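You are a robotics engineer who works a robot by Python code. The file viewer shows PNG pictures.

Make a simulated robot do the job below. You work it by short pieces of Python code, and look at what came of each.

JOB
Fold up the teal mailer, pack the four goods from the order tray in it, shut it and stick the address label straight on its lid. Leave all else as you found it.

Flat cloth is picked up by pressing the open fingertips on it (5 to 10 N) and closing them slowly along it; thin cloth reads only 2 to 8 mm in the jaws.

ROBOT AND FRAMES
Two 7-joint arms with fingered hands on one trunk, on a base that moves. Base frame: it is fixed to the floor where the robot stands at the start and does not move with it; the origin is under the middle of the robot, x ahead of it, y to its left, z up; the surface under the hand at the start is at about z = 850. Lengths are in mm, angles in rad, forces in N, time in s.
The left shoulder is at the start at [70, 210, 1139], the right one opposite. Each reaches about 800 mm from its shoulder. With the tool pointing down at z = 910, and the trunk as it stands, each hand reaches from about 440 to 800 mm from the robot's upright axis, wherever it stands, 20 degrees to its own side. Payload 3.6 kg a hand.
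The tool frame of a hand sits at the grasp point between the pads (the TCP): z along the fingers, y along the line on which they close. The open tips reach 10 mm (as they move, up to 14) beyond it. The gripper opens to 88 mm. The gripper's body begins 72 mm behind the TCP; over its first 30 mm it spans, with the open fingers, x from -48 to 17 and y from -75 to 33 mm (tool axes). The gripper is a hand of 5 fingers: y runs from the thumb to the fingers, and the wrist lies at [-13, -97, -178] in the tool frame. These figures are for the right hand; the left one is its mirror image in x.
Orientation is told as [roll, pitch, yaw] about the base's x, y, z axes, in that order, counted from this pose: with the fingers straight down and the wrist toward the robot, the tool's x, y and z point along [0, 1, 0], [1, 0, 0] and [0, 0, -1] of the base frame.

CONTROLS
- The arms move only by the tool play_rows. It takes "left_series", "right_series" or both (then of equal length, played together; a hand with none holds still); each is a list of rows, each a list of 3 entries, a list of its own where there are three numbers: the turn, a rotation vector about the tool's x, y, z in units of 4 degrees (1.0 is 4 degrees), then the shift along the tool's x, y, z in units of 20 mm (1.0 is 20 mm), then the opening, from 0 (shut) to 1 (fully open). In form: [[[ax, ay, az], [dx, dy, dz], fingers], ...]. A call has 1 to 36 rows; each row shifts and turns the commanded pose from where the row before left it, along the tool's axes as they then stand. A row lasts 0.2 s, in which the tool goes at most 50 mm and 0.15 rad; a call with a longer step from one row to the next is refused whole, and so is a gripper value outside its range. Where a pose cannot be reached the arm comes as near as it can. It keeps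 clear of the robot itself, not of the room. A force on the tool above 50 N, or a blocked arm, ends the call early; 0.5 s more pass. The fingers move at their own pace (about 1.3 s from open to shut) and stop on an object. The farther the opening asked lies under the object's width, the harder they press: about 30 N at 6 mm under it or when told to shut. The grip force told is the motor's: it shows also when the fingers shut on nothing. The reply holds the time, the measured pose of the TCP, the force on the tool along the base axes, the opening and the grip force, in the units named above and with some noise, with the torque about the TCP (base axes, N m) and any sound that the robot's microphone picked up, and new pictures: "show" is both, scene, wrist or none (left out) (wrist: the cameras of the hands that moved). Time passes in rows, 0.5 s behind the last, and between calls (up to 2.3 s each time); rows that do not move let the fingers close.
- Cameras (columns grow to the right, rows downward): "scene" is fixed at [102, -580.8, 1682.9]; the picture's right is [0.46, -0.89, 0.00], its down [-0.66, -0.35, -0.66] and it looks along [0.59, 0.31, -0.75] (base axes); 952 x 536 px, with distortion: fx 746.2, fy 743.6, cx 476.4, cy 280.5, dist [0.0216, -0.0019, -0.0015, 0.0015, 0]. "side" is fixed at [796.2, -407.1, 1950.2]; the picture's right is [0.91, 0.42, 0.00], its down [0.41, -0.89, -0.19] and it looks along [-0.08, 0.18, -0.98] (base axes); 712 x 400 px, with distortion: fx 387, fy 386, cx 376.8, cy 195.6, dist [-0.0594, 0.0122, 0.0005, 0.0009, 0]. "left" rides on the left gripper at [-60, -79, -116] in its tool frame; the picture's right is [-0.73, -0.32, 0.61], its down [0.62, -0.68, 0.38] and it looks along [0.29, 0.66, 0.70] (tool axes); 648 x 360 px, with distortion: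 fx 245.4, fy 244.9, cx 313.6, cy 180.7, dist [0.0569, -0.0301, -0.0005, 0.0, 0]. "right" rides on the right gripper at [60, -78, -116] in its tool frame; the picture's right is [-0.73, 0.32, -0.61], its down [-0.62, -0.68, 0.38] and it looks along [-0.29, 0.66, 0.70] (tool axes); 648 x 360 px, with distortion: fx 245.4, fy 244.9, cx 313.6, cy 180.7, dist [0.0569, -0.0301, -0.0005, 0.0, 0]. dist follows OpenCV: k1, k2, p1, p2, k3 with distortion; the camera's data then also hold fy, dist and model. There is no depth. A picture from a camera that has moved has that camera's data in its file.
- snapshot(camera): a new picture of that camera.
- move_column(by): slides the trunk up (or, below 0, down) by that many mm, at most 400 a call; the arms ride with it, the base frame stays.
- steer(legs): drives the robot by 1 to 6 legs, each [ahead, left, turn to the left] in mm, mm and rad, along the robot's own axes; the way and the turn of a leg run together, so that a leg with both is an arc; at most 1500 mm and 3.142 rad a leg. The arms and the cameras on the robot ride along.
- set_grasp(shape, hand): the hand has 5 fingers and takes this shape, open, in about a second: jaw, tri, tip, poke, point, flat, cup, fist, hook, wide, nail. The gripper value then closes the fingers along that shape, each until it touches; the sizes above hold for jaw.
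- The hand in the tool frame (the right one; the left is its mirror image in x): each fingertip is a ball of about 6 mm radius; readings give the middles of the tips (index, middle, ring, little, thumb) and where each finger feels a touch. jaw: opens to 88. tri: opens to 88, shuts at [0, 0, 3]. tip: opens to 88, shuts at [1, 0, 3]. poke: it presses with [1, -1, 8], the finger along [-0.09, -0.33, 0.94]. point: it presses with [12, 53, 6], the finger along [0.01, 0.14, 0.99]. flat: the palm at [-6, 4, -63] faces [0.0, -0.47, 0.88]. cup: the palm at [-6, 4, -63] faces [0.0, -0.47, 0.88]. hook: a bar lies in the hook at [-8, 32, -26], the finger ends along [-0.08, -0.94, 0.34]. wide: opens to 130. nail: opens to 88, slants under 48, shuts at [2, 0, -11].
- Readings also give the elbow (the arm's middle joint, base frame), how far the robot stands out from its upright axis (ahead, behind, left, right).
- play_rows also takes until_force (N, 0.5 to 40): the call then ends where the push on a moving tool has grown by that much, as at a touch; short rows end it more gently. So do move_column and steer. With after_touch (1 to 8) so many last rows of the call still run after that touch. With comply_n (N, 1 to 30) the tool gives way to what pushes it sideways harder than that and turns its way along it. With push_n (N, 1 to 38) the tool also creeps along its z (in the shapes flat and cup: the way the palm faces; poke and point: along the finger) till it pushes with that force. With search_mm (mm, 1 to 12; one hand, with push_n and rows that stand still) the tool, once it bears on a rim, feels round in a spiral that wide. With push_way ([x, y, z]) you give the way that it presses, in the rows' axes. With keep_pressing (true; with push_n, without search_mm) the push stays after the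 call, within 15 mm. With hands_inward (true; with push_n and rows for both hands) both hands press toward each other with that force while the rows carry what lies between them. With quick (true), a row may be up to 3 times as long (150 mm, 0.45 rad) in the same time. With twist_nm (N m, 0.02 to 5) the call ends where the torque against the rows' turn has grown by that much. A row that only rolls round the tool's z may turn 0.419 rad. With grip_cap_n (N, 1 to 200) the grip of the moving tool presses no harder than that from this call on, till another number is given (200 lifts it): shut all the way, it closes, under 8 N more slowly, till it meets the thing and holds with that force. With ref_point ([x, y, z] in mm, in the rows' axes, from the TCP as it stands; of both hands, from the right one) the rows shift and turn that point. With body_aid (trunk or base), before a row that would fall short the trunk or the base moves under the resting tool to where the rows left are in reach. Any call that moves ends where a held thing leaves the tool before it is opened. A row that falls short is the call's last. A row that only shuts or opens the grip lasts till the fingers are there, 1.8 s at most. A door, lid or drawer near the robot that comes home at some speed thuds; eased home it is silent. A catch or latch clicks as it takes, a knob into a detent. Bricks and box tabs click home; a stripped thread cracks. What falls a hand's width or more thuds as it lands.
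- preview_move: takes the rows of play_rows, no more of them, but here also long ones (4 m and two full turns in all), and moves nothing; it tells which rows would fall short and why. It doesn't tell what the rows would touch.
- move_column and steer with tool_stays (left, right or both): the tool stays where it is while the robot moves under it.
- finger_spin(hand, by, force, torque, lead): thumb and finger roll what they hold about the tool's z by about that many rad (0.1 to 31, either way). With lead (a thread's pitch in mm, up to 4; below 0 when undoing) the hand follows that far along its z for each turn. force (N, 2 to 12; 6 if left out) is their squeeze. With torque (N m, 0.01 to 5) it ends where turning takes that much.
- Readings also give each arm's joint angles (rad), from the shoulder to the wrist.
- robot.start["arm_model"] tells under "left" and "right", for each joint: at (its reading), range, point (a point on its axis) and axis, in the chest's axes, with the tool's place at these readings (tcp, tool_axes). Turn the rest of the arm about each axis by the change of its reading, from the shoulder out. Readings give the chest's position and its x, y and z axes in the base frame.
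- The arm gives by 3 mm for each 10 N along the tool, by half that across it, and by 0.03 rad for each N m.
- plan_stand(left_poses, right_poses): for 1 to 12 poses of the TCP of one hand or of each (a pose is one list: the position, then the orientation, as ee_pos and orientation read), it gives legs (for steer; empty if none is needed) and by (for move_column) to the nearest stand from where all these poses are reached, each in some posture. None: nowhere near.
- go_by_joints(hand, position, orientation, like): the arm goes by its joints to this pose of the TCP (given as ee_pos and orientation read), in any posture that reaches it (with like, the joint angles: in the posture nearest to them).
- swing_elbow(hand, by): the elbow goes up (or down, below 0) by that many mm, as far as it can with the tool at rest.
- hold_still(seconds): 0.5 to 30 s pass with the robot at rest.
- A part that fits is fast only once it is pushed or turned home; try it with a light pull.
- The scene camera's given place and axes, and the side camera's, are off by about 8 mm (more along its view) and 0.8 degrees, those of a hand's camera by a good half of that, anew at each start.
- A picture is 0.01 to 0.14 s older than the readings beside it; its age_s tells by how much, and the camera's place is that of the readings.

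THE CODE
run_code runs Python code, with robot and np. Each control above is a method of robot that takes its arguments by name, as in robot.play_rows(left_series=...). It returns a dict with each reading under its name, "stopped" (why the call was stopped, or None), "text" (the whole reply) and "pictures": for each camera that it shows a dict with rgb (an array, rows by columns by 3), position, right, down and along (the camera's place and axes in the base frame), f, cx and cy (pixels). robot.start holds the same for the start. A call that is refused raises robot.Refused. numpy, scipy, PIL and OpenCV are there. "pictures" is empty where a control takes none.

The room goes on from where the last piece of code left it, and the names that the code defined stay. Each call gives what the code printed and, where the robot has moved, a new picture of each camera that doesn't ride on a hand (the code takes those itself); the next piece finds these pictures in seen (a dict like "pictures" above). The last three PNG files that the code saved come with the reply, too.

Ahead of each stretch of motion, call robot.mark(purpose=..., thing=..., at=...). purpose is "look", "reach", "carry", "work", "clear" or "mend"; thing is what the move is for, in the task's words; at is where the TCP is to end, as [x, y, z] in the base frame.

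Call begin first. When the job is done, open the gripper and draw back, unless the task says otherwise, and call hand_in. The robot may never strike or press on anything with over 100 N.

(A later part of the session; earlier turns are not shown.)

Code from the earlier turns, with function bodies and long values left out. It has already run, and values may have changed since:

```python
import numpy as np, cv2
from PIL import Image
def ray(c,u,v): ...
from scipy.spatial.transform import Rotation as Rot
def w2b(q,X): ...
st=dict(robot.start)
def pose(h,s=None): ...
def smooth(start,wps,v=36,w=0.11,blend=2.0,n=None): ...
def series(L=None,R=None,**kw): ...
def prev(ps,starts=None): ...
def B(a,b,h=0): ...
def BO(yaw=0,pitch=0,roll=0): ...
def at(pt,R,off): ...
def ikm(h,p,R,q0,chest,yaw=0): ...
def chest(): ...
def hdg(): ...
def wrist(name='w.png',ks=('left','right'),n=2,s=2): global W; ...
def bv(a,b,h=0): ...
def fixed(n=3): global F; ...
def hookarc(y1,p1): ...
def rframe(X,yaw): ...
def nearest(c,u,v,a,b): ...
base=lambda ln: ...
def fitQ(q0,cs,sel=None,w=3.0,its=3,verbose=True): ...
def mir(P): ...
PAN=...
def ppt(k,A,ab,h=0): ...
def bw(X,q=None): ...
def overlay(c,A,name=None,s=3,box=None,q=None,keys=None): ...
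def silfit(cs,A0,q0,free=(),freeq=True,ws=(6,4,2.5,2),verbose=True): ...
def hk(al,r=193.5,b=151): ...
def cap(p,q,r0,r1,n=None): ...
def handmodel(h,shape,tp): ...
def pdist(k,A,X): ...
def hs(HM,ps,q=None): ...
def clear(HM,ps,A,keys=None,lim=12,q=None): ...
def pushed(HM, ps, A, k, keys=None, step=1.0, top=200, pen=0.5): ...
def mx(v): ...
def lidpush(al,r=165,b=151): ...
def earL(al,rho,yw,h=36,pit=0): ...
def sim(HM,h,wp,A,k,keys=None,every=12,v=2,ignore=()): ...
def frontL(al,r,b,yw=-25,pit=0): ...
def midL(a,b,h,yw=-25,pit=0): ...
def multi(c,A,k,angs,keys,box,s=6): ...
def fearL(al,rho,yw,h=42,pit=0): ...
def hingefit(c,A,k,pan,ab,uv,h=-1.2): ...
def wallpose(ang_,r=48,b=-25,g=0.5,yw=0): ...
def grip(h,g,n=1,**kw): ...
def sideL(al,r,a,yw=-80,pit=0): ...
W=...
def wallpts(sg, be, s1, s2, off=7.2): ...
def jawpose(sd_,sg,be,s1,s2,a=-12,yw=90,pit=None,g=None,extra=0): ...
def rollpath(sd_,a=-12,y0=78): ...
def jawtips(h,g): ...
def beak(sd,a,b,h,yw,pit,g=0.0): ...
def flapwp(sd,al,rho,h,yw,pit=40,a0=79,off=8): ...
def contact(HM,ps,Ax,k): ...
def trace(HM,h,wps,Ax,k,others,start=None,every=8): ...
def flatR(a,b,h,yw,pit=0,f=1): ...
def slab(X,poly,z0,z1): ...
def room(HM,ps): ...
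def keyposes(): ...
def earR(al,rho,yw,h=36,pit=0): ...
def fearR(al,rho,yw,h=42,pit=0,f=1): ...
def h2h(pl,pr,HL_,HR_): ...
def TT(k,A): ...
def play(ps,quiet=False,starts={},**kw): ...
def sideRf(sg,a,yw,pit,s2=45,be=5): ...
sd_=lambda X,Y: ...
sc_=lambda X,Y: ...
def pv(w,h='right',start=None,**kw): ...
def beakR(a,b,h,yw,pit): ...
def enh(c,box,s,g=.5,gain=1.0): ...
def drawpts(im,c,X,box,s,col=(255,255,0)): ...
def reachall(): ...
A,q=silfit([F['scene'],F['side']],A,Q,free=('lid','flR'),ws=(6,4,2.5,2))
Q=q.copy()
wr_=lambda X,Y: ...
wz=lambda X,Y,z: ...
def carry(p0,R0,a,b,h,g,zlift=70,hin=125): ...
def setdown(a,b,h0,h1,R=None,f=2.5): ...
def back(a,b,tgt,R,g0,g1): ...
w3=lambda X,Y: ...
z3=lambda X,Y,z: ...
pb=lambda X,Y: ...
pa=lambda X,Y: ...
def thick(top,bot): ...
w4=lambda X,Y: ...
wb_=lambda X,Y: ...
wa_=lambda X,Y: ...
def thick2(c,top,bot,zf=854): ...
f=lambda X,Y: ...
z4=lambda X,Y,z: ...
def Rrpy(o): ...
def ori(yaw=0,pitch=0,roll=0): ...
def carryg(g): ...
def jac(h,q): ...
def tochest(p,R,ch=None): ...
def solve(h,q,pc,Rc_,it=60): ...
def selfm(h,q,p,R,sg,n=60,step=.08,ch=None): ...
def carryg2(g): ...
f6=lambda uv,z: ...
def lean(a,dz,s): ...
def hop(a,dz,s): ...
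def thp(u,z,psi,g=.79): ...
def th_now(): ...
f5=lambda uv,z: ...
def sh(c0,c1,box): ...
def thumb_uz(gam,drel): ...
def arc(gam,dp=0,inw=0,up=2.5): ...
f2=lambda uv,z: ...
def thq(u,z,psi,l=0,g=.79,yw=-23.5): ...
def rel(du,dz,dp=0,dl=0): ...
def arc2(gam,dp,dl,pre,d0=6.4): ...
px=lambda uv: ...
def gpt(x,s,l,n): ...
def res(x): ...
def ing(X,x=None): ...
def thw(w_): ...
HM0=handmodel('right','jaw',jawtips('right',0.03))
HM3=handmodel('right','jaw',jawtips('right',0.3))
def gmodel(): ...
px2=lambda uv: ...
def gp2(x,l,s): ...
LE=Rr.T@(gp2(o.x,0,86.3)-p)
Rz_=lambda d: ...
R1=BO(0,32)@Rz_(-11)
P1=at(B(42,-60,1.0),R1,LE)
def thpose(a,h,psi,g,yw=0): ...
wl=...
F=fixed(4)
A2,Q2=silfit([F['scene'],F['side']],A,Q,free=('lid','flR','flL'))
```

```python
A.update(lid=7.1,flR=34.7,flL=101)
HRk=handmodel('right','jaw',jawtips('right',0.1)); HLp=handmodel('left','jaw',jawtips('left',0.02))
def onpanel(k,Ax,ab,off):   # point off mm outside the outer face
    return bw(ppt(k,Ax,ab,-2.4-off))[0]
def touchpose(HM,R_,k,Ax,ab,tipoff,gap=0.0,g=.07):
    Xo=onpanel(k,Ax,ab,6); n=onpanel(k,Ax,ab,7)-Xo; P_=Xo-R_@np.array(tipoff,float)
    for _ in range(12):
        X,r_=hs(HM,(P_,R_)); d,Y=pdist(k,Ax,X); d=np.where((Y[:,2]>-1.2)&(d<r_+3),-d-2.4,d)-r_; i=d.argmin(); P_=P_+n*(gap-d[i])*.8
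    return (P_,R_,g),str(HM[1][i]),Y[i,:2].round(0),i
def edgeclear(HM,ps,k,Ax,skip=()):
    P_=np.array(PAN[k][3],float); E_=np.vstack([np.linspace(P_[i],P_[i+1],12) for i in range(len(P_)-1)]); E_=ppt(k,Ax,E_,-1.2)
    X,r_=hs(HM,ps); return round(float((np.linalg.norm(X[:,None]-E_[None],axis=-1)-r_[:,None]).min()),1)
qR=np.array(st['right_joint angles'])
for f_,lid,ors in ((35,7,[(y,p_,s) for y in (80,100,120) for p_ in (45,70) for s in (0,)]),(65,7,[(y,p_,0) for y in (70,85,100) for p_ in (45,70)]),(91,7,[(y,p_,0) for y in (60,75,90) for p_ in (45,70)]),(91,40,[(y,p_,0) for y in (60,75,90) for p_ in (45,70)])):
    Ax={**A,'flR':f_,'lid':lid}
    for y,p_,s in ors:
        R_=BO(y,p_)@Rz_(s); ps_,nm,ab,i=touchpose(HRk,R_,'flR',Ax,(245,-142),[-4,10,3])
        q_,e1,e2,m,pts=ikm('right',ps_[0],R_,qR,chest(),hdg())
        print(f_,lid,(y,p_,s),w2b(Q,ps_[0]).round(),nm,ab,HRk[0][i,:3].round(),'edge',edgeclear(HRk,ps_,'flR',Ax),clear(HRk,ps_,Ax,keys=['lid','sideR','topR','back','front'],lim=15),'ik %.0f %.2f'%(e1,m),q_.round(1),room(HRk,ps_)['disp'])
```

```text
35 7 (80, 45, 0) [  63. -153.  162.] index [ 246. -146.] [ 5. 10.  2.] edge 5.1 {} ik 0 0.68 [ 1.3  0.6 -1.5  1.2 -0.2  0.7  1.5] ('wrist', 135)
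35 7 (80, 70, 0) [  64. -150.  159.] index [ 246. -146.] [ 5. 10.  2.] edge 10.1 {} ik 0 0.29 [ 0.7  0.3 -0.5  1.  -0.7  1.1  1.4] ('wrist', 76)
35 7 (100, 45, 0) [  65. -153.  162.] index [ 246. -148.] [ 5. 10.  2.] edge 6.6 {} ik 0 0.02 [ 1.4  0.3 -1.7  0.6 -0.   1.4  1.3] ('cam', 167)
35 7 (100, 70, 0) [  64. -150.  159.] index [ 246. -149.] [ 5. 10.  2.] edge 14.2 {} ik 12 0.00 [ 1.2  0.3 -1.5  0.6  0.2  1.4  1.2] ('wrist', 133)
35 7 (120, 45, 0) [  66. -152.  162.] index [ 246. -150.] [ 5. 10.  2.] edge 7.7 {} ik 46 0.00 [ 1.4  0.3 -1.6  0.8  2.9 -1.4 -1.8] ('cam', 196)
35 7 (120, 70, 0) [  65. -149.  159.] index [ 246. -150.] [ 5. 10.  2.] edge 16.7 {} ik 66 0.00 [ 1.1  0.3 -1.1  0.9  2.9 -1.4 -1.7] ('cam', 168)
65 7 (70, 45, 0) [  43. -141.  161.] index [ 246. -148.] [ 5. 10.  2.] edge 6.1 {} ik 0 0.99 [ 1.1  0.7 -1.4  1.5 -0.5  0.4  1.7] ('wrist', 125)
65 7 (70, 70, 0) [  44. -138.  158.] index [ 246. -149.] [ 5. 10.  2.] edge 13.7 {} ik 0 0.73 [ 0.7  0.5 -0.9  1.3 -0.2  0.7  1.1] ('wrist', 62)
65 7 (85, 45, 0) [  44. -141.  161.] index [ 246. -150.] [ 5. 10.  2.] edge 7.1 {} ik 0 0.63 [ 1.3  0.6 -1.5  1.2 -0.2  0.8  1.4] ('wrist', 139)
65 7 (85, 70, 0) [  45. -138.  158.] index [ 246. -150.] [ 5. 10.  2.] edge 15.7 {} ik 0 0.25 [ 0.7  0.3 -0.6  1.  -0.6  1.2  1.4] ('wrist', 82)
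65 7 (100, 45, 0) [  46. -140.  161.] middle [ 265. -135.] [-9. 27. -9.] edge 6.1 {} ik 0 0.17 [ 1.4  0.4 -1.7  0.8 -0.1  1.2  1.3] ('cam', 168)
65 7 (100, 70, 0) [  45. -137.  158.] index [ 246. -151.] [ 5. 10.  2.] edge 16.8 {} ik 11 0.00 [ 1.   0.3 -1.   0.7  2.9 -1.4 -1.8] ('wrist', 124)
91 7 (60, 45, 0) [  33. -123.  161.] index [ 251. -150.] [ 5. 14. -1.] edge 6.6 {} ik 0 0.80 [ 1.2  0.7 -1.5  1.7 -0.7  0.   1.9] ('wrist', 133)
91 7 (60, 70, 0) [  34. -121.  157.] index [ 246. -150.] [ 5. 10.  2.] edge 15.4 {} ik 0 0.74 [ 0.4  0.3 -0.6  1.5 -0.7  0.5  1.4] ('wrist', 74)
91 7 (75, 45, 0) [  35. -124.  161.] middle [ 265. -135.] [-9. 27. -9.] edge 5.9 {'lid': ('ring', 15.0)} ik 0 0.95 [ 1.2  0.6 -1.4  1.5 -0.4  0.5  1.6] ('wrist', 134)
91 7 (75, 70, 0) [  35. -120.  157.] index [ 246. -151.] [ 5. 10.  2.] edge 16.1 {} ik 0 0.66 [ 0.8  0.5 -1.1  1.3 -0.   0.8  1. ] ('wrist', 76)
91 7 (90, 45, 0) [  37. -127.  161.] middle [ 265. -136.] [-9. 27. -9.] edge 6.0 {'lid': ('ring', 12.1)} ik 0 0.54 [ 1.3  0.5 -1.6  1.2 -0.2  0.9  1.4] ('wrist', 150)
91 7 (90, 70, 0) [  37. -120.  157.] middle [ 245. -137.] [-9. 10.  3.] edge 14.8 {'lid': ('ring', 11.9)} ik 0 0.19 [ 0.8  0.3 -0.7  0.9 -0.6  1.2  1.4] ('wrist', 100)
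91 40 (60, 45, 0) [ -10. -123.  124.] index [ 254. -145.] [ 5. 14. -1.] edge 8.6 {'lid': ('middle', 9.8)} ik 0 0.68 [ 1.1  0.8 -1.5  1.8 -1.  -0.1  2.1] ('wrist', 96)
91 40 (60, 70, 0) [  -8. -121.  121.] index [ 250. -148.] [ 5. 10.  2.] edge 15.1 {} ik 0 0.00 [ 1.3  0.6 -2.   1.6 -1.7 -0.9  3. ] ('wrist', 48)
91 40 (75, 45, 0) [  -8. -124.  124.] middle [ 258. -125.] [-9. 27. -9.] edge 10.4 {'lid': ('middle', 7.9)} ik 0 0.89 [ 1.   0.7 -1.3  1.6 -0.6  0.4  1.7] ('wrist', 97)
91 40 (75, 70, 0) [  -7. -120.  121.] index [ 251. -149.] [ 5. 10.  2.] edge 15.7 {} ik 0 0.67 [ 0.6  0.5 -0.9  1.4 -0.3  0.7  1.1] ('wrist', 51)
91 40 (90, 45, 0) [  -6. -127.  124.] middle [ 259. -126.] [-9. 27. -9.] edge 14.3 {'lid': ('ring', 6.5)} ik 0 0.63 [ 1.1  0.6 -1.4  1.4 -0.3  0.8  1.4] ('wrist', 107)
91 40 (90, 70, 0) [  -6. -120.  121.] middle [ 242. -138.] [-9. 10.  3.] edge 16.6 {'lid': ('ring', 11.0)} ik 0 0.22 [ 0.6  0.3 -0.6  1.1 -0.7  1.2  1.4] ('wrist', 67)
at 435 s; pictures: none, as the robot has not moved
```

```python
def pinchL(lid,tuck,psi,g=0.,d=20,b=10,up=0,Ax=None):
    Ax={**(Ax or A),'lid':lid,'tuck':tuck}; R_=BO(0,psi); return (at(bw(ppt('tuck',Ax,(301.5+d+up,b),-1.2))[0],R_,[0,0,2.5]),R_,g)
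HLo=handmodel('left','jaw',jawtips('left',0.45))
qL=np.array(st['left_joint angles'])
for lid,tuck,psi,up,HM in ((7,0,18,70,HLo),(7,0,15,30,HLo),(7,0,12,0,HLo),(7,0,12,0,HLp),(7,0,26,0,HLp),(7,20,48,0,HLp),(7,45,72,0,HLp),(0,80,78,0,HLp),(0,100,78,0,HLp),(7,100,80,0,HLp),(20,75,80,0,HLp),(38,68,80,0,HLp)):
    ps_=pinchL(lid,tuck,psi,up=up); Ax={**A,'lid':lid,'tuck':tuck,'flR':91}
    q_,e1,e2,m,pts=ikm('left',ps_[0],ps_[1],qL,chest(),hdg()); qL=q_
    X,r_=hs(HM,ps_); d=pdist('tuck',Ax,X)[0]-r_; far=HM[0][:,2]<-15; i=np.where(far)[0][d[far].argmin()]
    pr=touchpose(HRk,BO(75,68),'flR',Ax,(245,-142),[-4,10,3])[0]
    print(lid,tuck,psi,w2b(Q,ps_[0]).round(),'tuck vs',HM[1][i],round(d[i],1),clear(HM,ps_,Ax,keys=['lid','flL','flR','front','topL'],lim=25),'ik %.0f %.2f'%(e1,m),q_.round(1),'h2h',h2h(ps_,pr,HM,HRk))
print(chest())
```

```text
7 0 18 [ 68.  10. 316.] tuck vs thumb 37.2 {} ik 0 0.16 [ 1.8  0.8 -1.5  1.9  0.9 -1.3  1.2] h2h 163
7 0 15 [ 70.  10. 276.] tuck vs little 16.8 {} ik 0 0.25 [ 1.8  0.8 -1.7  1.8  0.9 -1.2  1.2] h2h 141
7 0 12 [ 72.  10. 246.] tuck vs palm 4.6 {'lid': ('thumb', 23.3)} ik 0 0.29 [ 1.8  0.7 -1.8  1.8  1.  -1.1  1.2] h2h 128
7 0 12 [ 72.  10. 246.] tuck vs little 2.6 {'lid': ('thumb', 13.3)} ik 0 0.30 [ 1.8  0.7 -1.8  1.8  1.  -1.1  1.2] h2h 131
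7 0 26 [ 71.  10. 246.] tuck vs little -6.2 {'lid': ('thumb', 11.4)} ik 0 0.29 [ 1.8  0.8 -1.8  2.   0.6 -1.1  1.5] h2h 130
7 20 48 [ 64.  10. 244.] tuck vs little -7.3 {'lid': ('thumb', 11.1)} ik 0 0.19 [ 1.5  0.9 -1.7  2.1 -0.1 -1.2  1.7] h2h 127
7 45 72 [ 56.  10. 238.] tuck vs little -6.9 {'lid': ('thumb', 11.3)} ik 0 0.20 [ 1.   0.8 -1.4  2.  -0.8 -1.2  1.8] h2h 111
0 80 78 [ 70.  10. 229.] tuck vs little 5.0 {'lid': ('middle', 13.7)} ik 0 0.30 [ 0.8  0.8 -1.2  1.9 -1.1 -1.1  1.8] h2h 102
0 100 78 [ 69.  10. 222.] tuck vs thenar 1.1 {'lid': ('middle', 11.3)} ik 0 0.38 [ 0.7  0.7 -1.1  1.9 -1.1 -1.   1.8] h2h 103
7 100 80 [ 52.  10. 220.] tuck vs thenar -2.2 {'lid': ('middle', 10.7)} ik 0 0.40 [ 0.6  0.7 -1.   1.9 -1.2 -1.   1.8] h2h 107
20 75 80 [ 18.  10. 218.] tuck vs thenar 6.2 {'lid': ('middle', 12.2)} ik 0 0.42 [ 0.4  0.7 -0.9  2.  -1.3 -1.   1.8] h2h 118
38 68 80 [-24.  10. 195.] tuck vs thenar -1.5 {'lid': ('middle', 10.9)} ik 0 0.39 [ 0.2  0.7 -0.9  2.1 -1.4 -1.   1.8] h2h 122
[ 178.   -43.4 1208.6]
at 435 s; pictures: none, as the robot has not moved
```

```python
def fl(f_,lid,y,p_,gap=0,Ax=None): return touchpose(HRk,BO(y,p_),'flR',{**(Ax or A),'flR':f_,'lid':lid},(245,-141),[-4,10,3],gap=gap)[0]
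preR=fl(35,7,80,70,gap=16); print(w2b(Q,preR[0]).round())
wR=[(B(-22,-56,100),BO(0,6),.1,26),(B(-25,-110,135),BO(20,25),.07),(B(-5,-190,155),BO(50,50),.07),(B(55,-205,160),BO(74,67),.07),(preR[0],preR[1],.07,20)]
hov=pinchL(7,0,18,.45,up=72)
wL=[(B(-65,160,270),BO(-12,16),.45),(B(10,50,330),BO(-3,18),.45),(hov[0],hov[1],.45,22)]
ps=series(L=wL,R=wR); print(len(ps['left']))
def worst(HM,pl_,Ax,keys=None,lim=22):
    o={}
    for i,x in enumerate(pl_):
        for k,(n,d) in clear(HM,x,Ax,keys=keys,lim=lim).items():
            if d<o.get(k,(0,99))[1]: o[k]=(n,d,i)
    return o
print('R',worst(HM3,ps['right'][:4],A),worst(HRk,ps['right'][4:],A)); print('L',worst(HLo,ps['left'],A))
print(min(h2h(a,b,HLo,HRk) for a,b in zip(ps['left'],ps['right'])), min(room(HRk,x)['disp'][1] for x in ps['right']), min(room(HRk,x)['label'][1] for x in ps['right']))
r=prev(ps)
```

```text
[  77. -158.  159.]
22
R {'front': ('thumb', 10.4, 0), 'feR': ('little', 17.7, 0), 'beR': ('little', 20.5, 0), 'sideR': ('little', 18.0, 0), 'topR': ('little', 11.1, 0), 'inR': ('little', 11.1, 0)} {'flR': ('index', 15.9, 17)}
L {'tuck': ('thumb', 21.9, 21)}
167 36 49
preview: every row is in reach
left fingertips at the last pose, as now bent (base frame): [[812.0, 79.0, 1177.0], [813.0, 93.0, 1176.0], [812.0, 107.0, 1180.0], [811.0, 119.0, 1190.0], [762.0, 86.0, 1162.0]]
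right fingertips at the last pose, as now bent (base frame): [[786.0, -72.0, 1028.0], [800.0, -75.0, 1027.0], [813.0, -81.0, 1029.0], [823.0, -93.0, 1034.0], [788.0, -87.0, 993.0]]
at 435 s; pictures: scene, side
```

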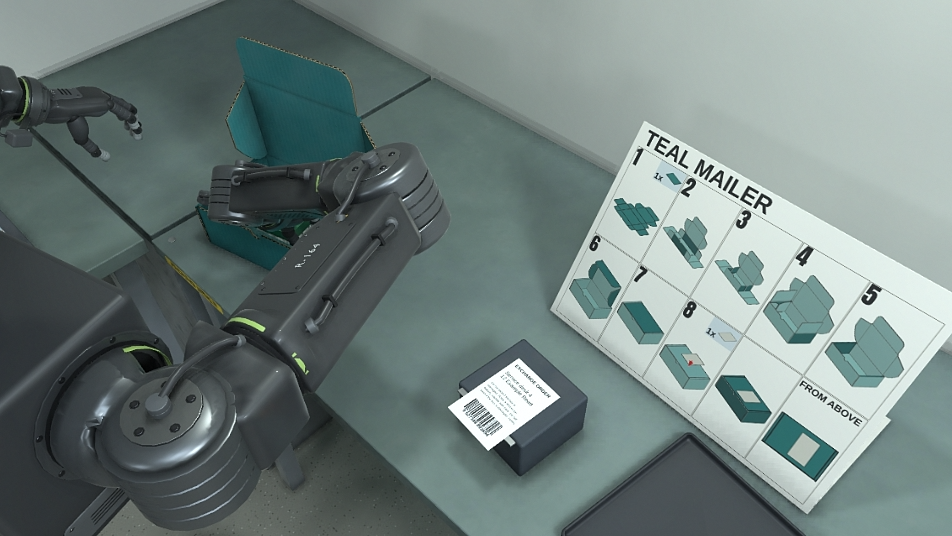

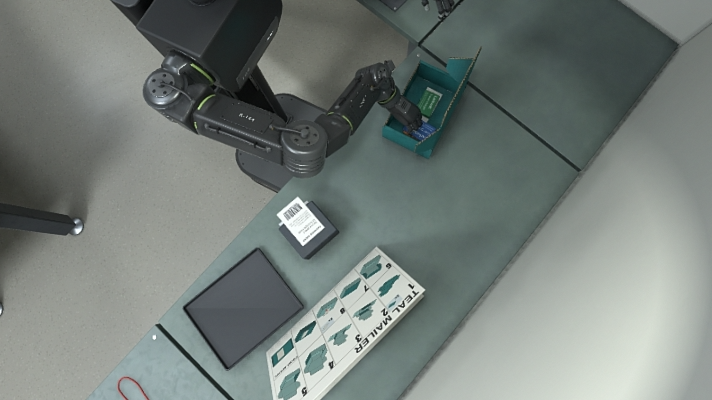

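```python
robot.mark(purpose='reach',thing='lid of the mailer (tuck and right dust flap)',at=hov[0].round().tolist())
r=play(ps); wrist('w.png',n=3,s=1); F=fixed(3)
Image.fromarray(np.vstack([overlay(W[k],A,None,s=2,box=(0,0,648,360)) for k in ('left','right')])).save('w.png')
print(st['right_joint angles'],st['left_joint angles'])
```

```text
t 441.4 stopped: None
  L [787.3, 86.1, 1172.3] box [ 68.7  10.5 319.9] rpy [  0.1 -17.9  -3.1] F [0.1, 0.0, -0.3] w 39.1 g 0.0
  R [789.1, -84.5, 1011.0] box [  78.6 -159.8  158.6] rpy [  1.5 -69.8  76.3] F [-0.9, -0.3, 0.7] w 10.6 g 0.0
   | left joints allow a turn about the tool's z of: [1.92, -1.571]
   | right joints allow a turn about the tool's z of: [3.84, -0.175]
   | stops so far: 1, the hardest at 52 N
[0.826, 0.312, -0.7, 0.909, -0.524, 1.126, 1.36] [1.801, 0.791, -1.527, 1.862, 0.932, -1.26, 1.141]
at 441 s; pictures: scene, side, w.png
```

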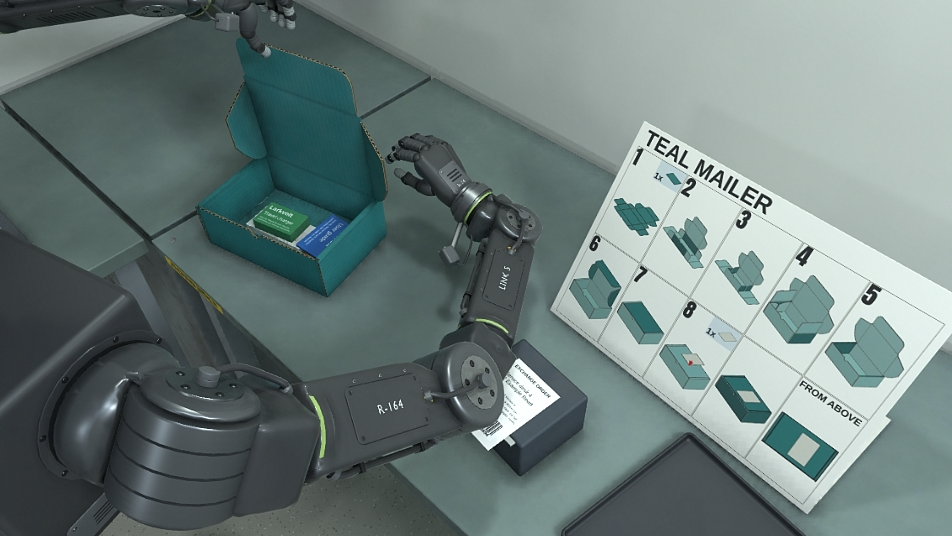

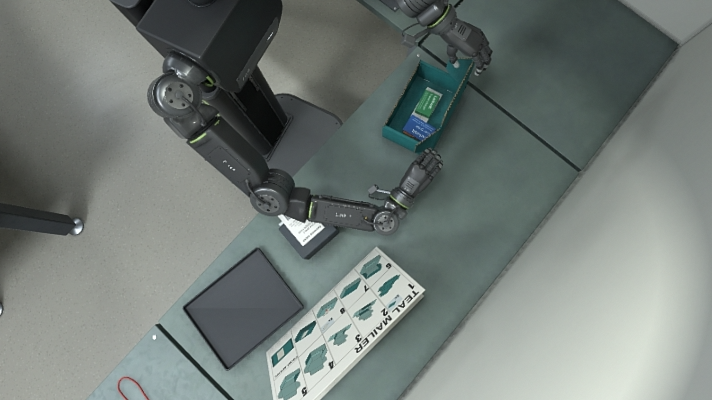

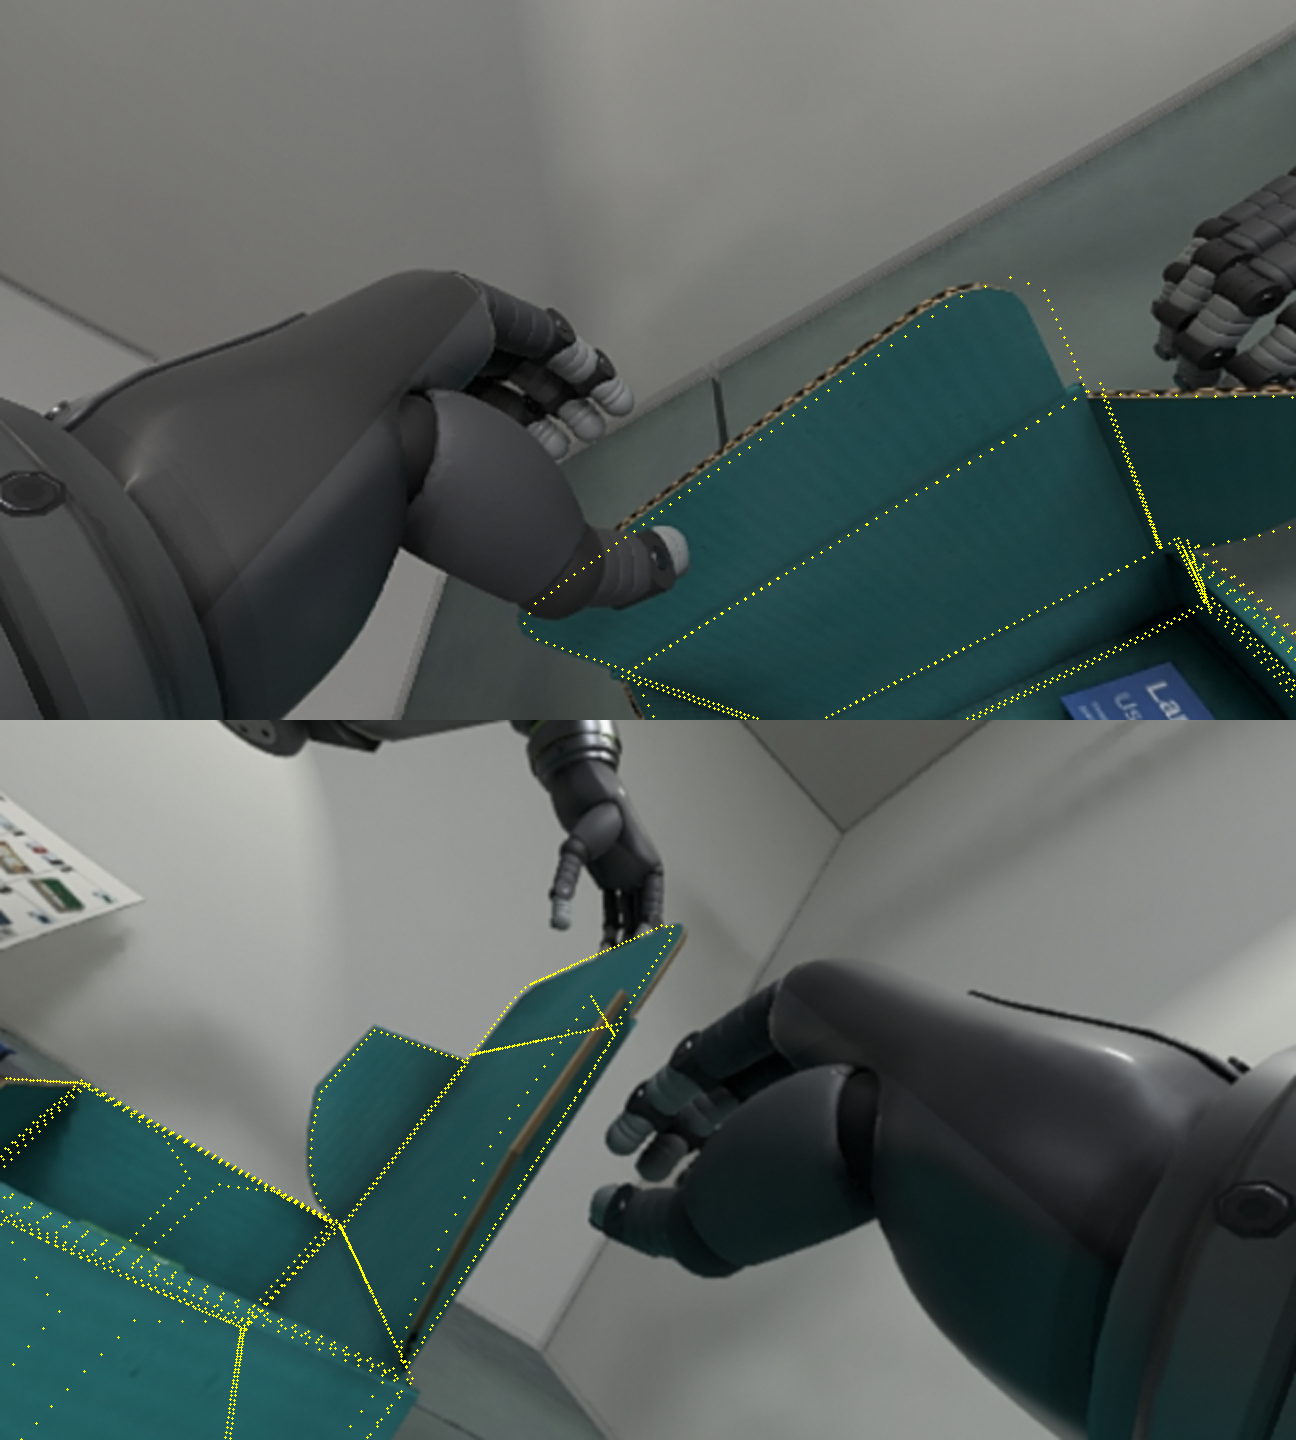

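```python
dL=bv(2,0,0)
def pl_(lid,tuck,psi,g=0.,up=0,v=None):
    x=pinchL(lid,tuck,psi,g,up=up); x=(x[0]+dL,x[1],g); return x+(v,) if v else x
robot.mark(purpose='reach',thing='tuck of the lid',at=pl_(7,0,8)[0].round().tolist())
ps=series(L=[pl_(7,0,14,.42,30,24),pl_(7,0,8,.3,0,16)],blend=1.5)['left']; e=pl_(7,0,8)
ps+= [(e[0],e[1],g_) for g_ in (.12,0.,0.,0.,0.)]
r=play({'left':ps},grip_cap_n=26); lastL=ps[-1]; print(st['left_fingertips']); wrist('w.png',n=2,s=2)
```

```text
t 445.2 stopped: None
  L [793.0, 83.5, 1096.8] box [ 74.5   8.2 244.4] rpy [-0.2 -8.3 -2.9] F [-0.1, -0.6, 0.9] w 7.1 g 26.1
  R [788.9, -84.7, 1011.0] box [  78.4 -160.1  158.6] rpy [  1.5 -69.8  76.3] F [0.3, -0.4, 0.3] w 10.6 g 0.0
   | left_mean force: [0.23, -0.21, 0.15]
   | left_touch: [[-3.8, 2.8, 1.5], [9.4, 3.9, 2.4], [23.7, 4.1, 0.2], [36.5, 4.8, -9.6], [-0.8, -0.2, 0.5]]
   | right_mean force: [0.04, 0.15, 0.16]
   | left joints allow a turn about the tool's z of: [1.745, -1.396]
   | stops so far: 1, the hardest at 52 N
[[-3.7, 6.2, 2.3], [8.9, 7.1, 2.8], [24.7, 7.0, -0.3], [36.1, 8.5, -10.5], [-1.7, -2.7, -0.5]]
at 445 s; pictures: scene, side, w.png
```

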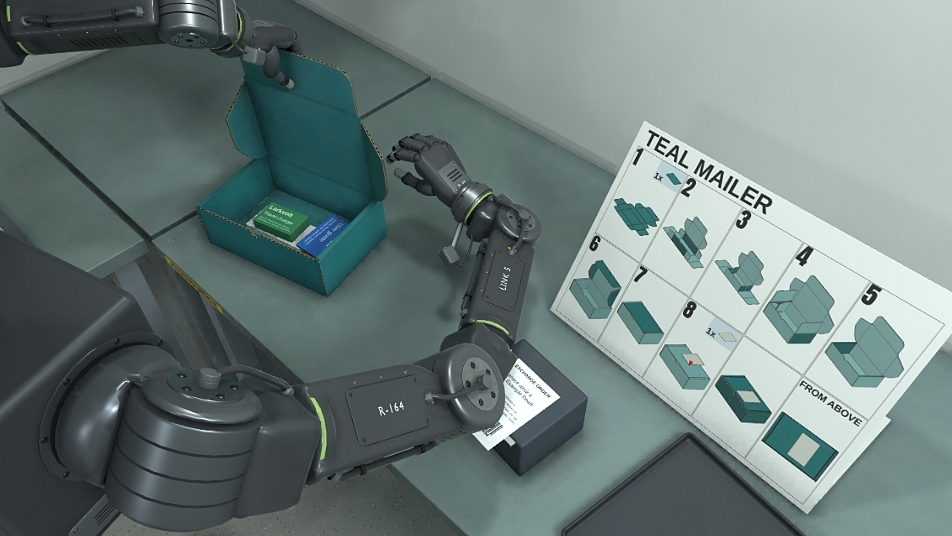

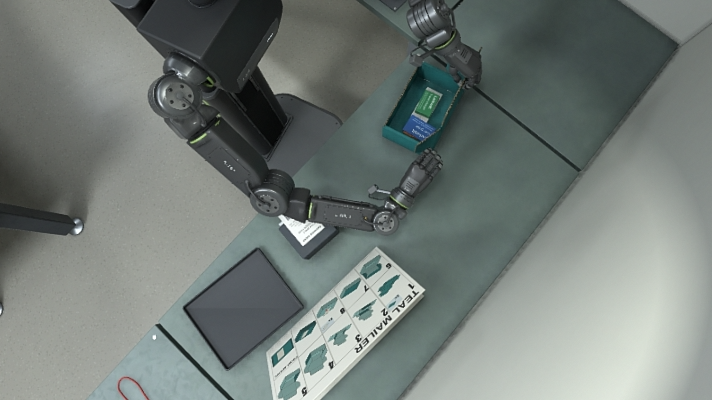

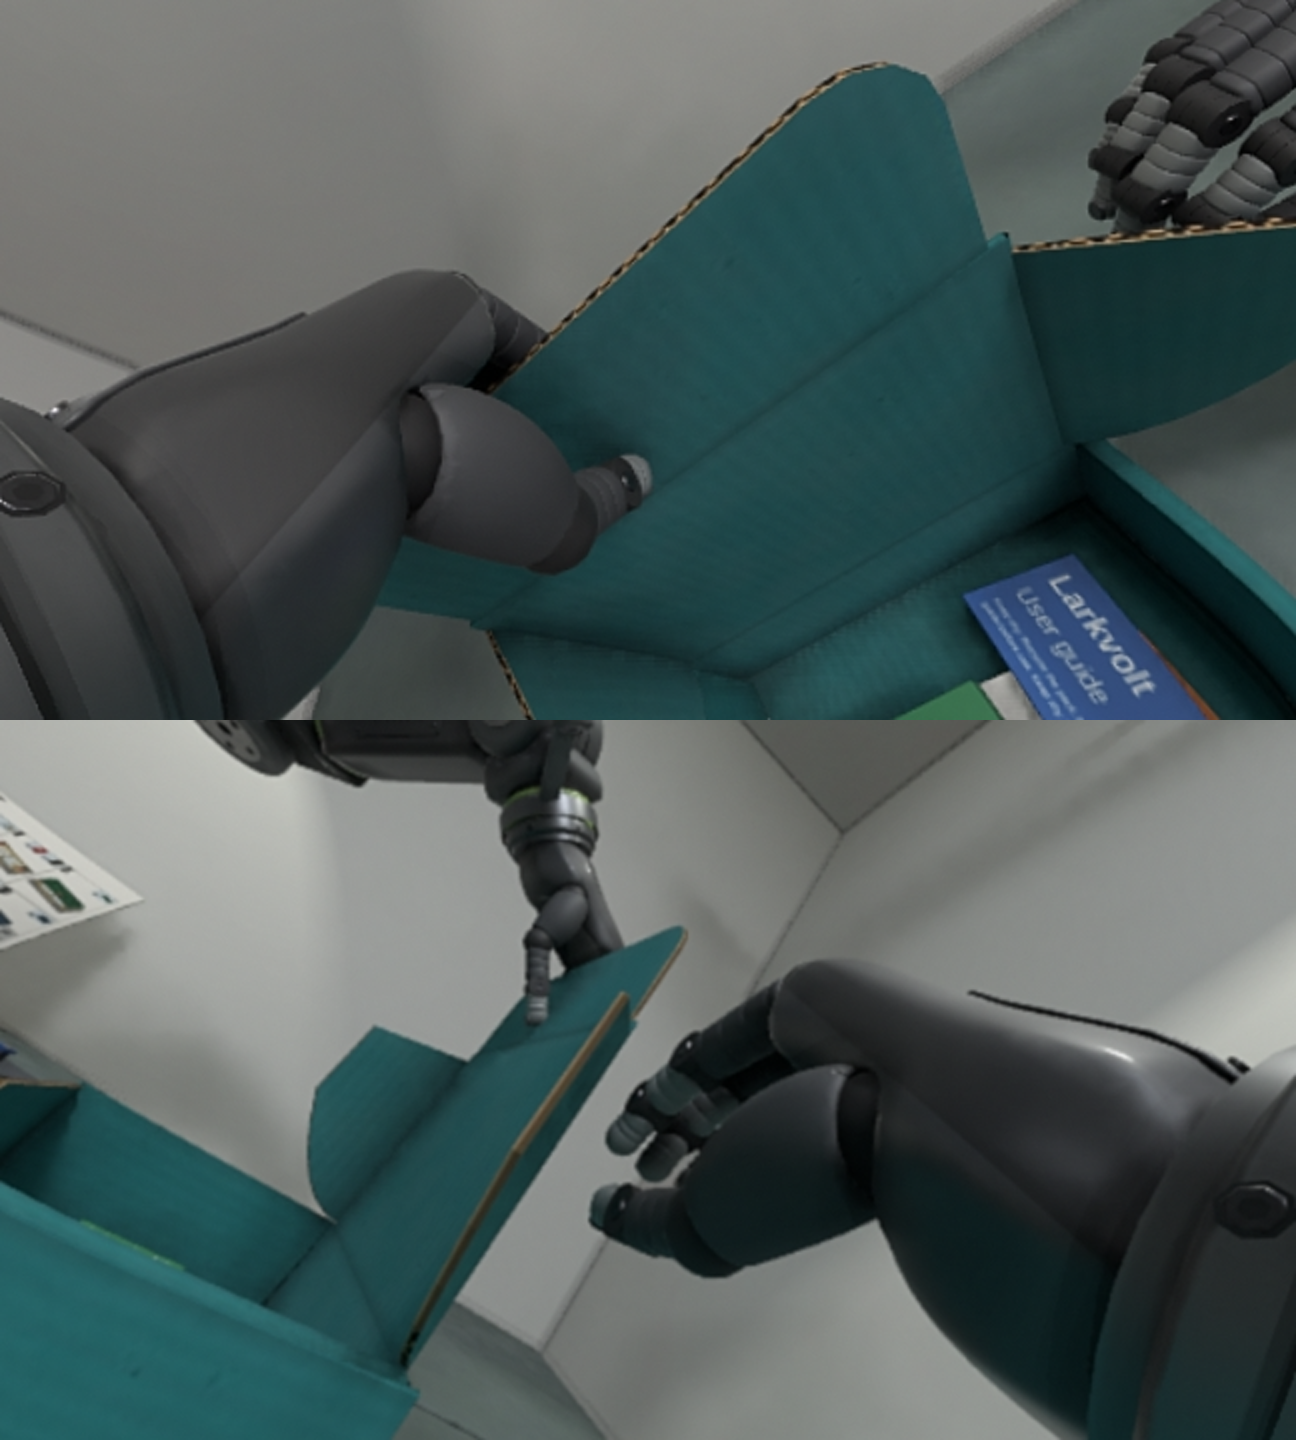

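```python
c=W['left']; p,Rl=pose('left')
def onplane(c,uv,p0,n):
    d=ray(c,*uv); o=np.array(c['position']); return o+d*((p0-o)@n)/(d@n)
nT=bv(*(ppt('tuck',A,(320,0),1)-ppt('tuck',A,(320,0),0))[0]); p0=p+Rl@np.array([0,.6,1])
for nm,uv in (('crease',(500,618)),('crease',(760,422)),('crease',(990,255)),('top',(500,391)),('top',(800,108))):
    X=onplane(c,px2(uv),p0,nT); print(nm,(Rl.T@(X-p)).round(1),w2b(Q,X).round(1))
```

```text
crease [100.   -2.2  28.7] [ 76.8 108.  215.4]
crease [-30.9  -1.6  26.2] [ 76.6 -22.8 218.3]
crease [-108.    -1.3   25.6] [  76.6 -100.   219.2]
top [  3.9   5.2 -50.1] [ 72.5  12.2 294.7]
top [-84.4   5.5 -50.5] [ 72.4 -76.  295.4]
at 445 s; pictures: none, as the robot has not moved
```

```python
dL=bv(2,0,-2)
def pl_(lid,tuck,psi,g=0.,up=0,v=None):
    x=pinchL(lid,tuck,psi,g,d=22,up=up); x=(x[0]+dL,x[1],g); return x+(v,) if v else x
robot.mark(purpose='work',thing='tuck of the lid',at=pl_(4,98,78)[0].round().tolist())
w=[pl_(7,2,26),pl_(8,20,48),pl_(8,42,68),pl_(6,68,76,v=4)]
ps=smooth(lastL,w,w=.10,blend=1.5); print(len(ps))
r=play({'left':ps},starts={'left':lastL}); lastL=ps[-1]
def look(free=('lid','tuck'),name='a.png',Ai=None):
    global A,Q
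    fixed(3); wrist('w.png',n=2,s=1)
    A_,Q_=silfit([F['scene'],F['side']],Ai or A,Q,free=free)
    Image.fromarray(np.hstack([overlay(F['scene'],A_,None,s=3,box=(150,20,450,320),q=Q_),cv2.resize(overlay(F['side'],A_,None,s=6,box=(360,35,510,185),q=Q_),(900,900))])).save(name)
    Image.fromarray(np.vstack([overlay(W[k],A_,None,s=2,box=(0,0,648,360),q=Q_) for k in ('left','right')])).save('w.png')
    return A_,Q_
A2,Q2=look(Ai={**A,'lid':6,'tuck':66})
```

```text
14
t 448.6 stopped: None
  L [770.7, 81.6, 1084.8] box [ 52.3   5.2 232.4] rpy [  2.6 -76.1  -5. ] F [-2.9, -2.5, 5.8] w 5.4 g 25.8
  R [787.9, -84.5, 1012.6] box [  77.4 -159.9  160.2] rpy [  1.5 -69.9  76.3] F [0.3, -0.7, 0.6] w 10.6 g 0.0
   | left_touch: [[-4.0, 4.8, 1.2], [8.9, 3.2, 1.2], [22.8, 3.3, -0.2], [40.7, 12.7, -52.0], [0.1, 0.5, 0.0]]
   | right_touch: [[9.2, 10.8, 9.3], -, -, -, -]
   | left joints allow a turn about the tool's z of: [2.094, -1.571]
   | stops so far: 1, the hardest at 52 N
[232, 362] pts, mad 0.55 [733.5  70.2] 3.29 {'lid': 13.1, 'tuck': 51.2}
at 449 s; pictures: scene, side, a.png, w.png
```

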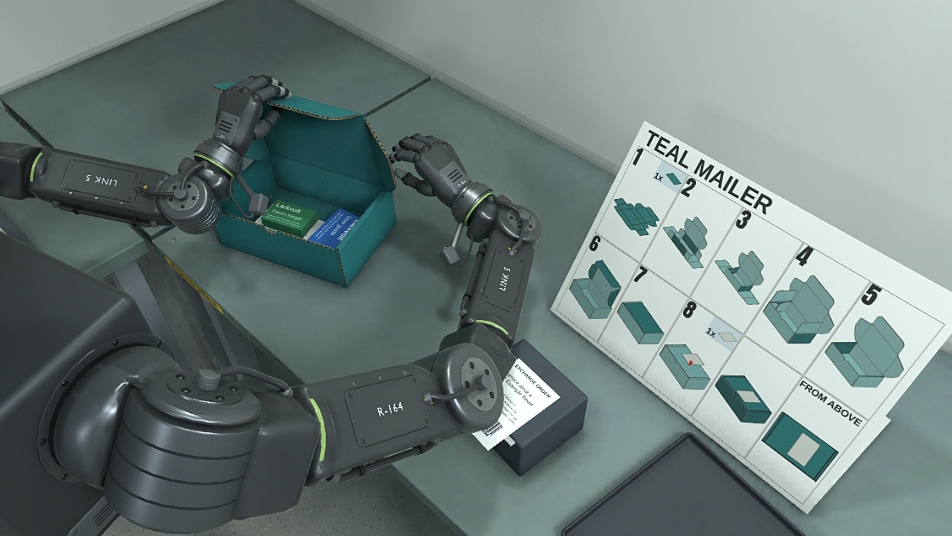

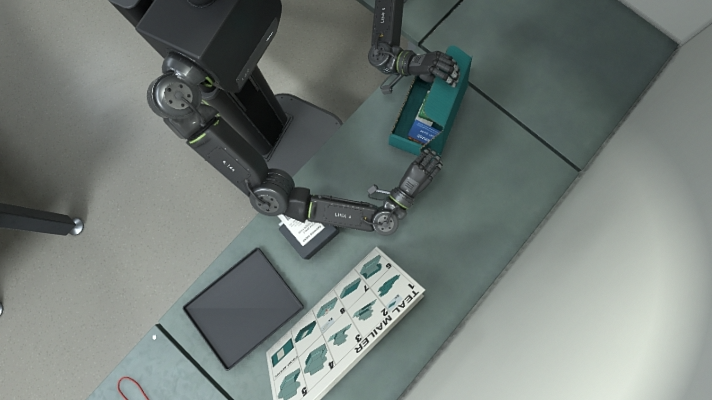

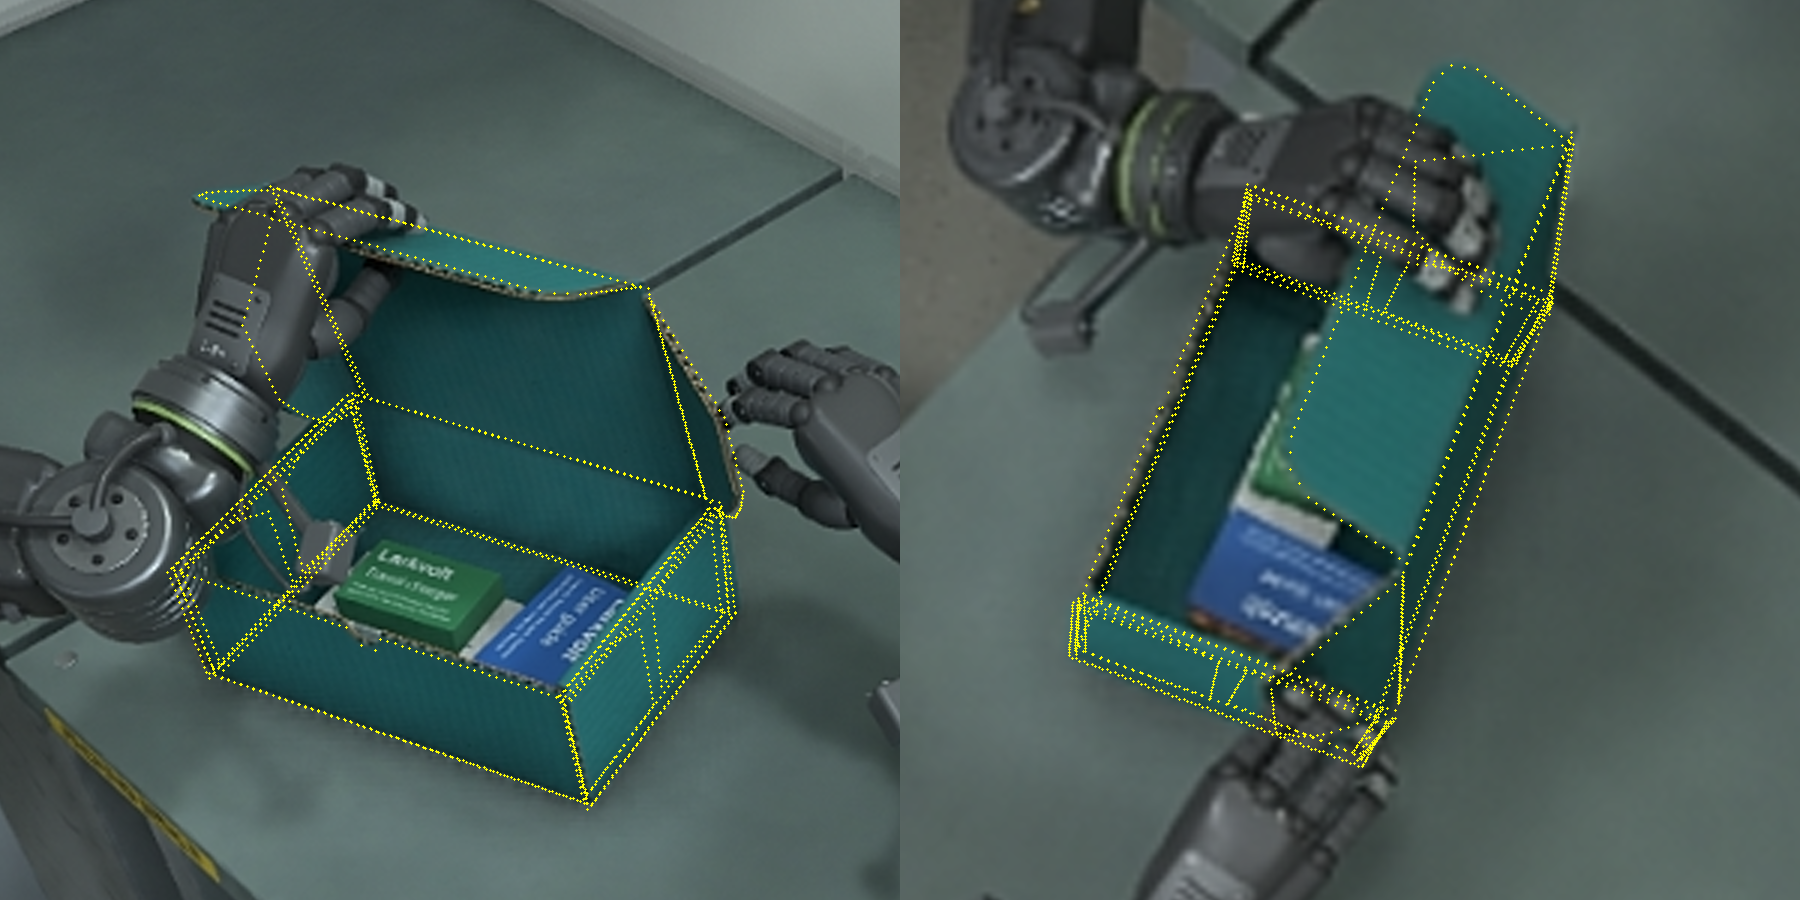

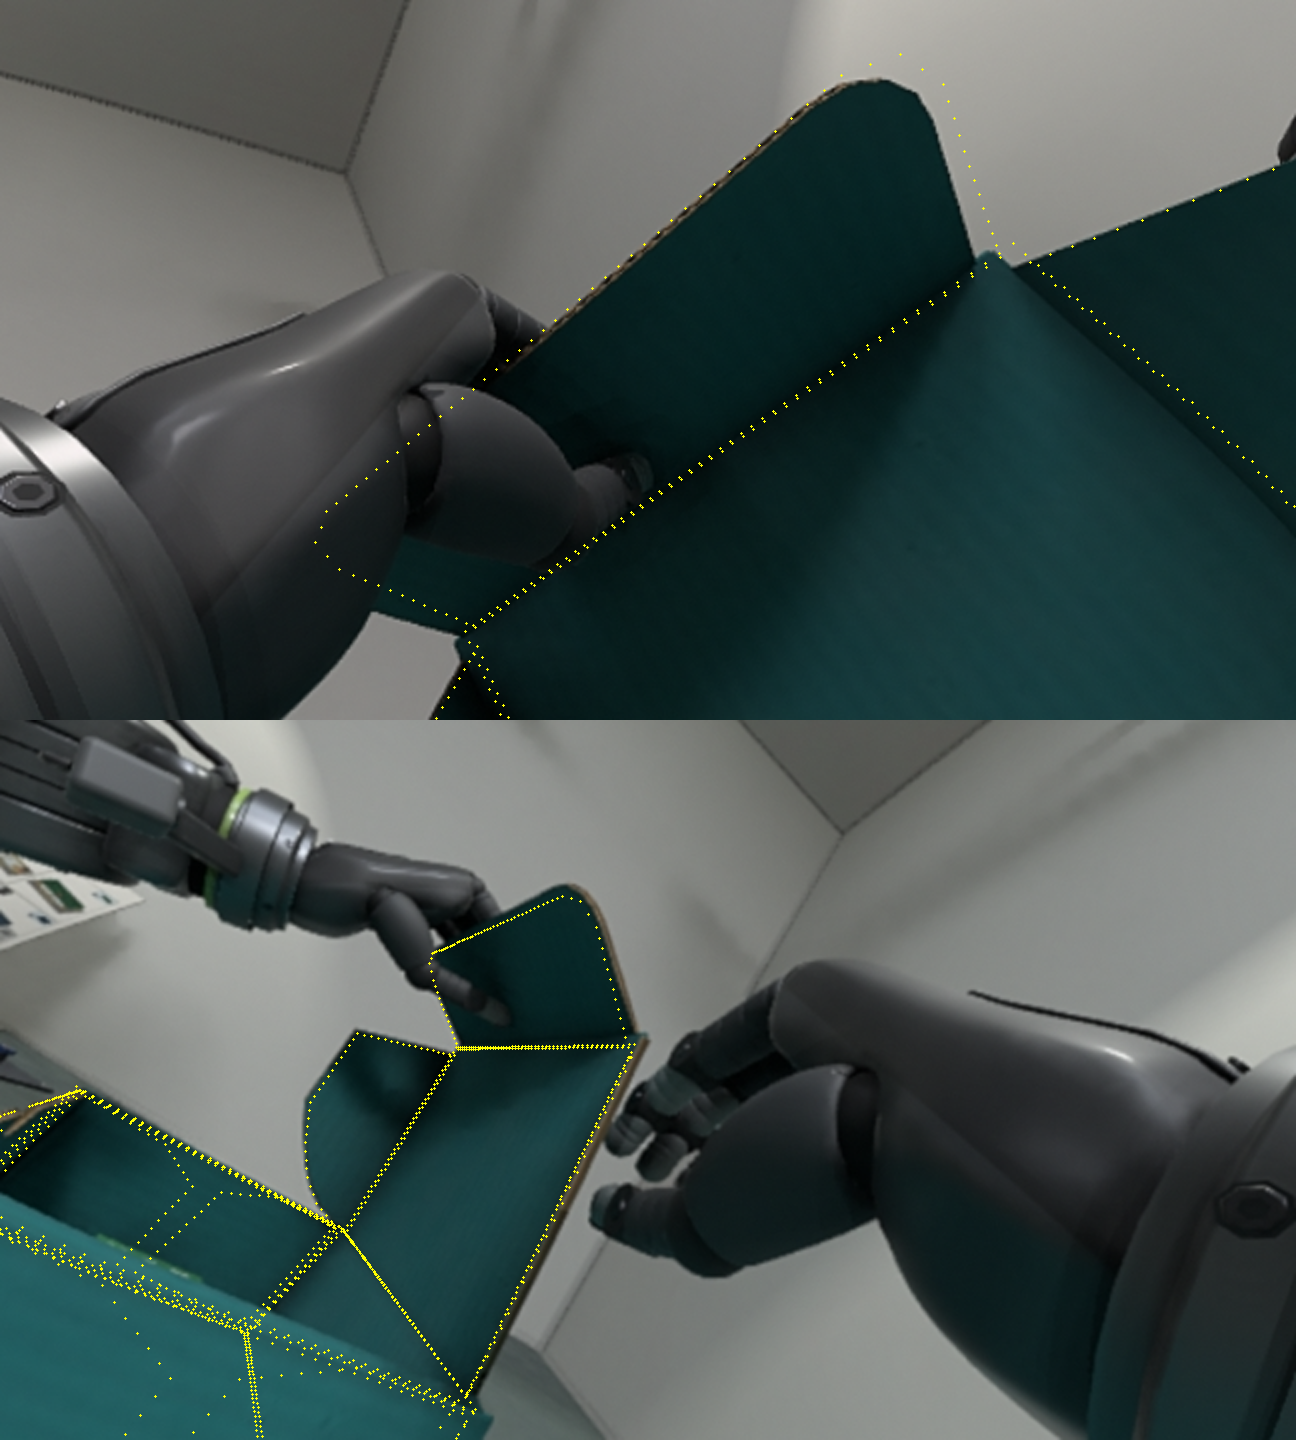

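```python
import inspect
Qold=Q.copy(); A,Q=dict(A2),Q2.copy()
A3,Q3=look(free=('lid','tuck','flR'),Ai=A)
print(st['text'] if 'text' in st else st)
```

```text
[250, 369] pts, mad 0.58 [733.5  70.2] 3.37 {'lid': 12.9, 'tuck': 51.3, 'flR': 41.6}
time_s: 448.6
left_ee_pos: [770.7, 81.6, 1084.8]
left_orientation: [0.046, -1.329, -0.087]
left_force: [-2.9, -2.5, 5.8]
left_ft_torque: [0.31, 0.16, 0.15]
left_grip_width: 5.4
left_grasp_force: 25.8
left_shape: jaw
left_fingertips: [[-4.7, 6.9, 2.6], [9.0, 6.1, 2.2], [24.2, 6.0, -1.0], [35.5, 7.6, -10.0], [0.4, -3.7, -0.5]]
left_touch: [[-4.0, 4.8, 1.2], [8.9, 3.2, 1.2], [22.8, 3.3, -0.2], [40.7, 12.7, -52.0], [0.1, 0.5, 0.0]]
left_joint angles: [1.049, 0.838, -1.534, 2.005, -0.953, -1.292, 1.878]
left_elbow: [452.0, 363.7, 1096.5]
right_ee_pos: [787.9, -84.5, 1012.6]
right_orientation: [0.026, -1.22, 1.331]
right_force: [0.3, -0.7, 0.6]
right_ft_torque: [0.01, -0.02, 0.01]
right_grip_width: 10.6
right_grasp_force: 0.0
right_shape: wide
right_fingertips: [[5.8, 10.5, 3.1], [-8.4, 10.7, 3.2], [-22.8, 10.9, -0.7], [-35.8, 13.1, -9.6], [0.1, -11.4, 2.3]]
right_touch: [[9.2, 10.8, 9.3], -, -, -, -]
right_joint angles: [0.826, 0.309, -0.691, 0.906, -0.532, 1.127, 1.365]
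right_elbow: [473.6, -338.7, 1022.7]
left joints allow a turn about the tool's z of: [2.094, -1.571]
trunk travel left (down, up): [-742.0, 198.0]
robot x, y, heading: [175.1, -46.0, -0.03]
stands out: [659.0, 267.0, 481.0, 361.0]
chest position: [178.6, -48.3, 1206.8]
chest axes: [[0.9996, -0.028, -0.002], [0.028, 0.9996, 0.0005], [0.002, -0.0006, 1.0]]
stops so far: 1, the hardest at 52 N
at 449 s; pictures: a.png, w.png
```

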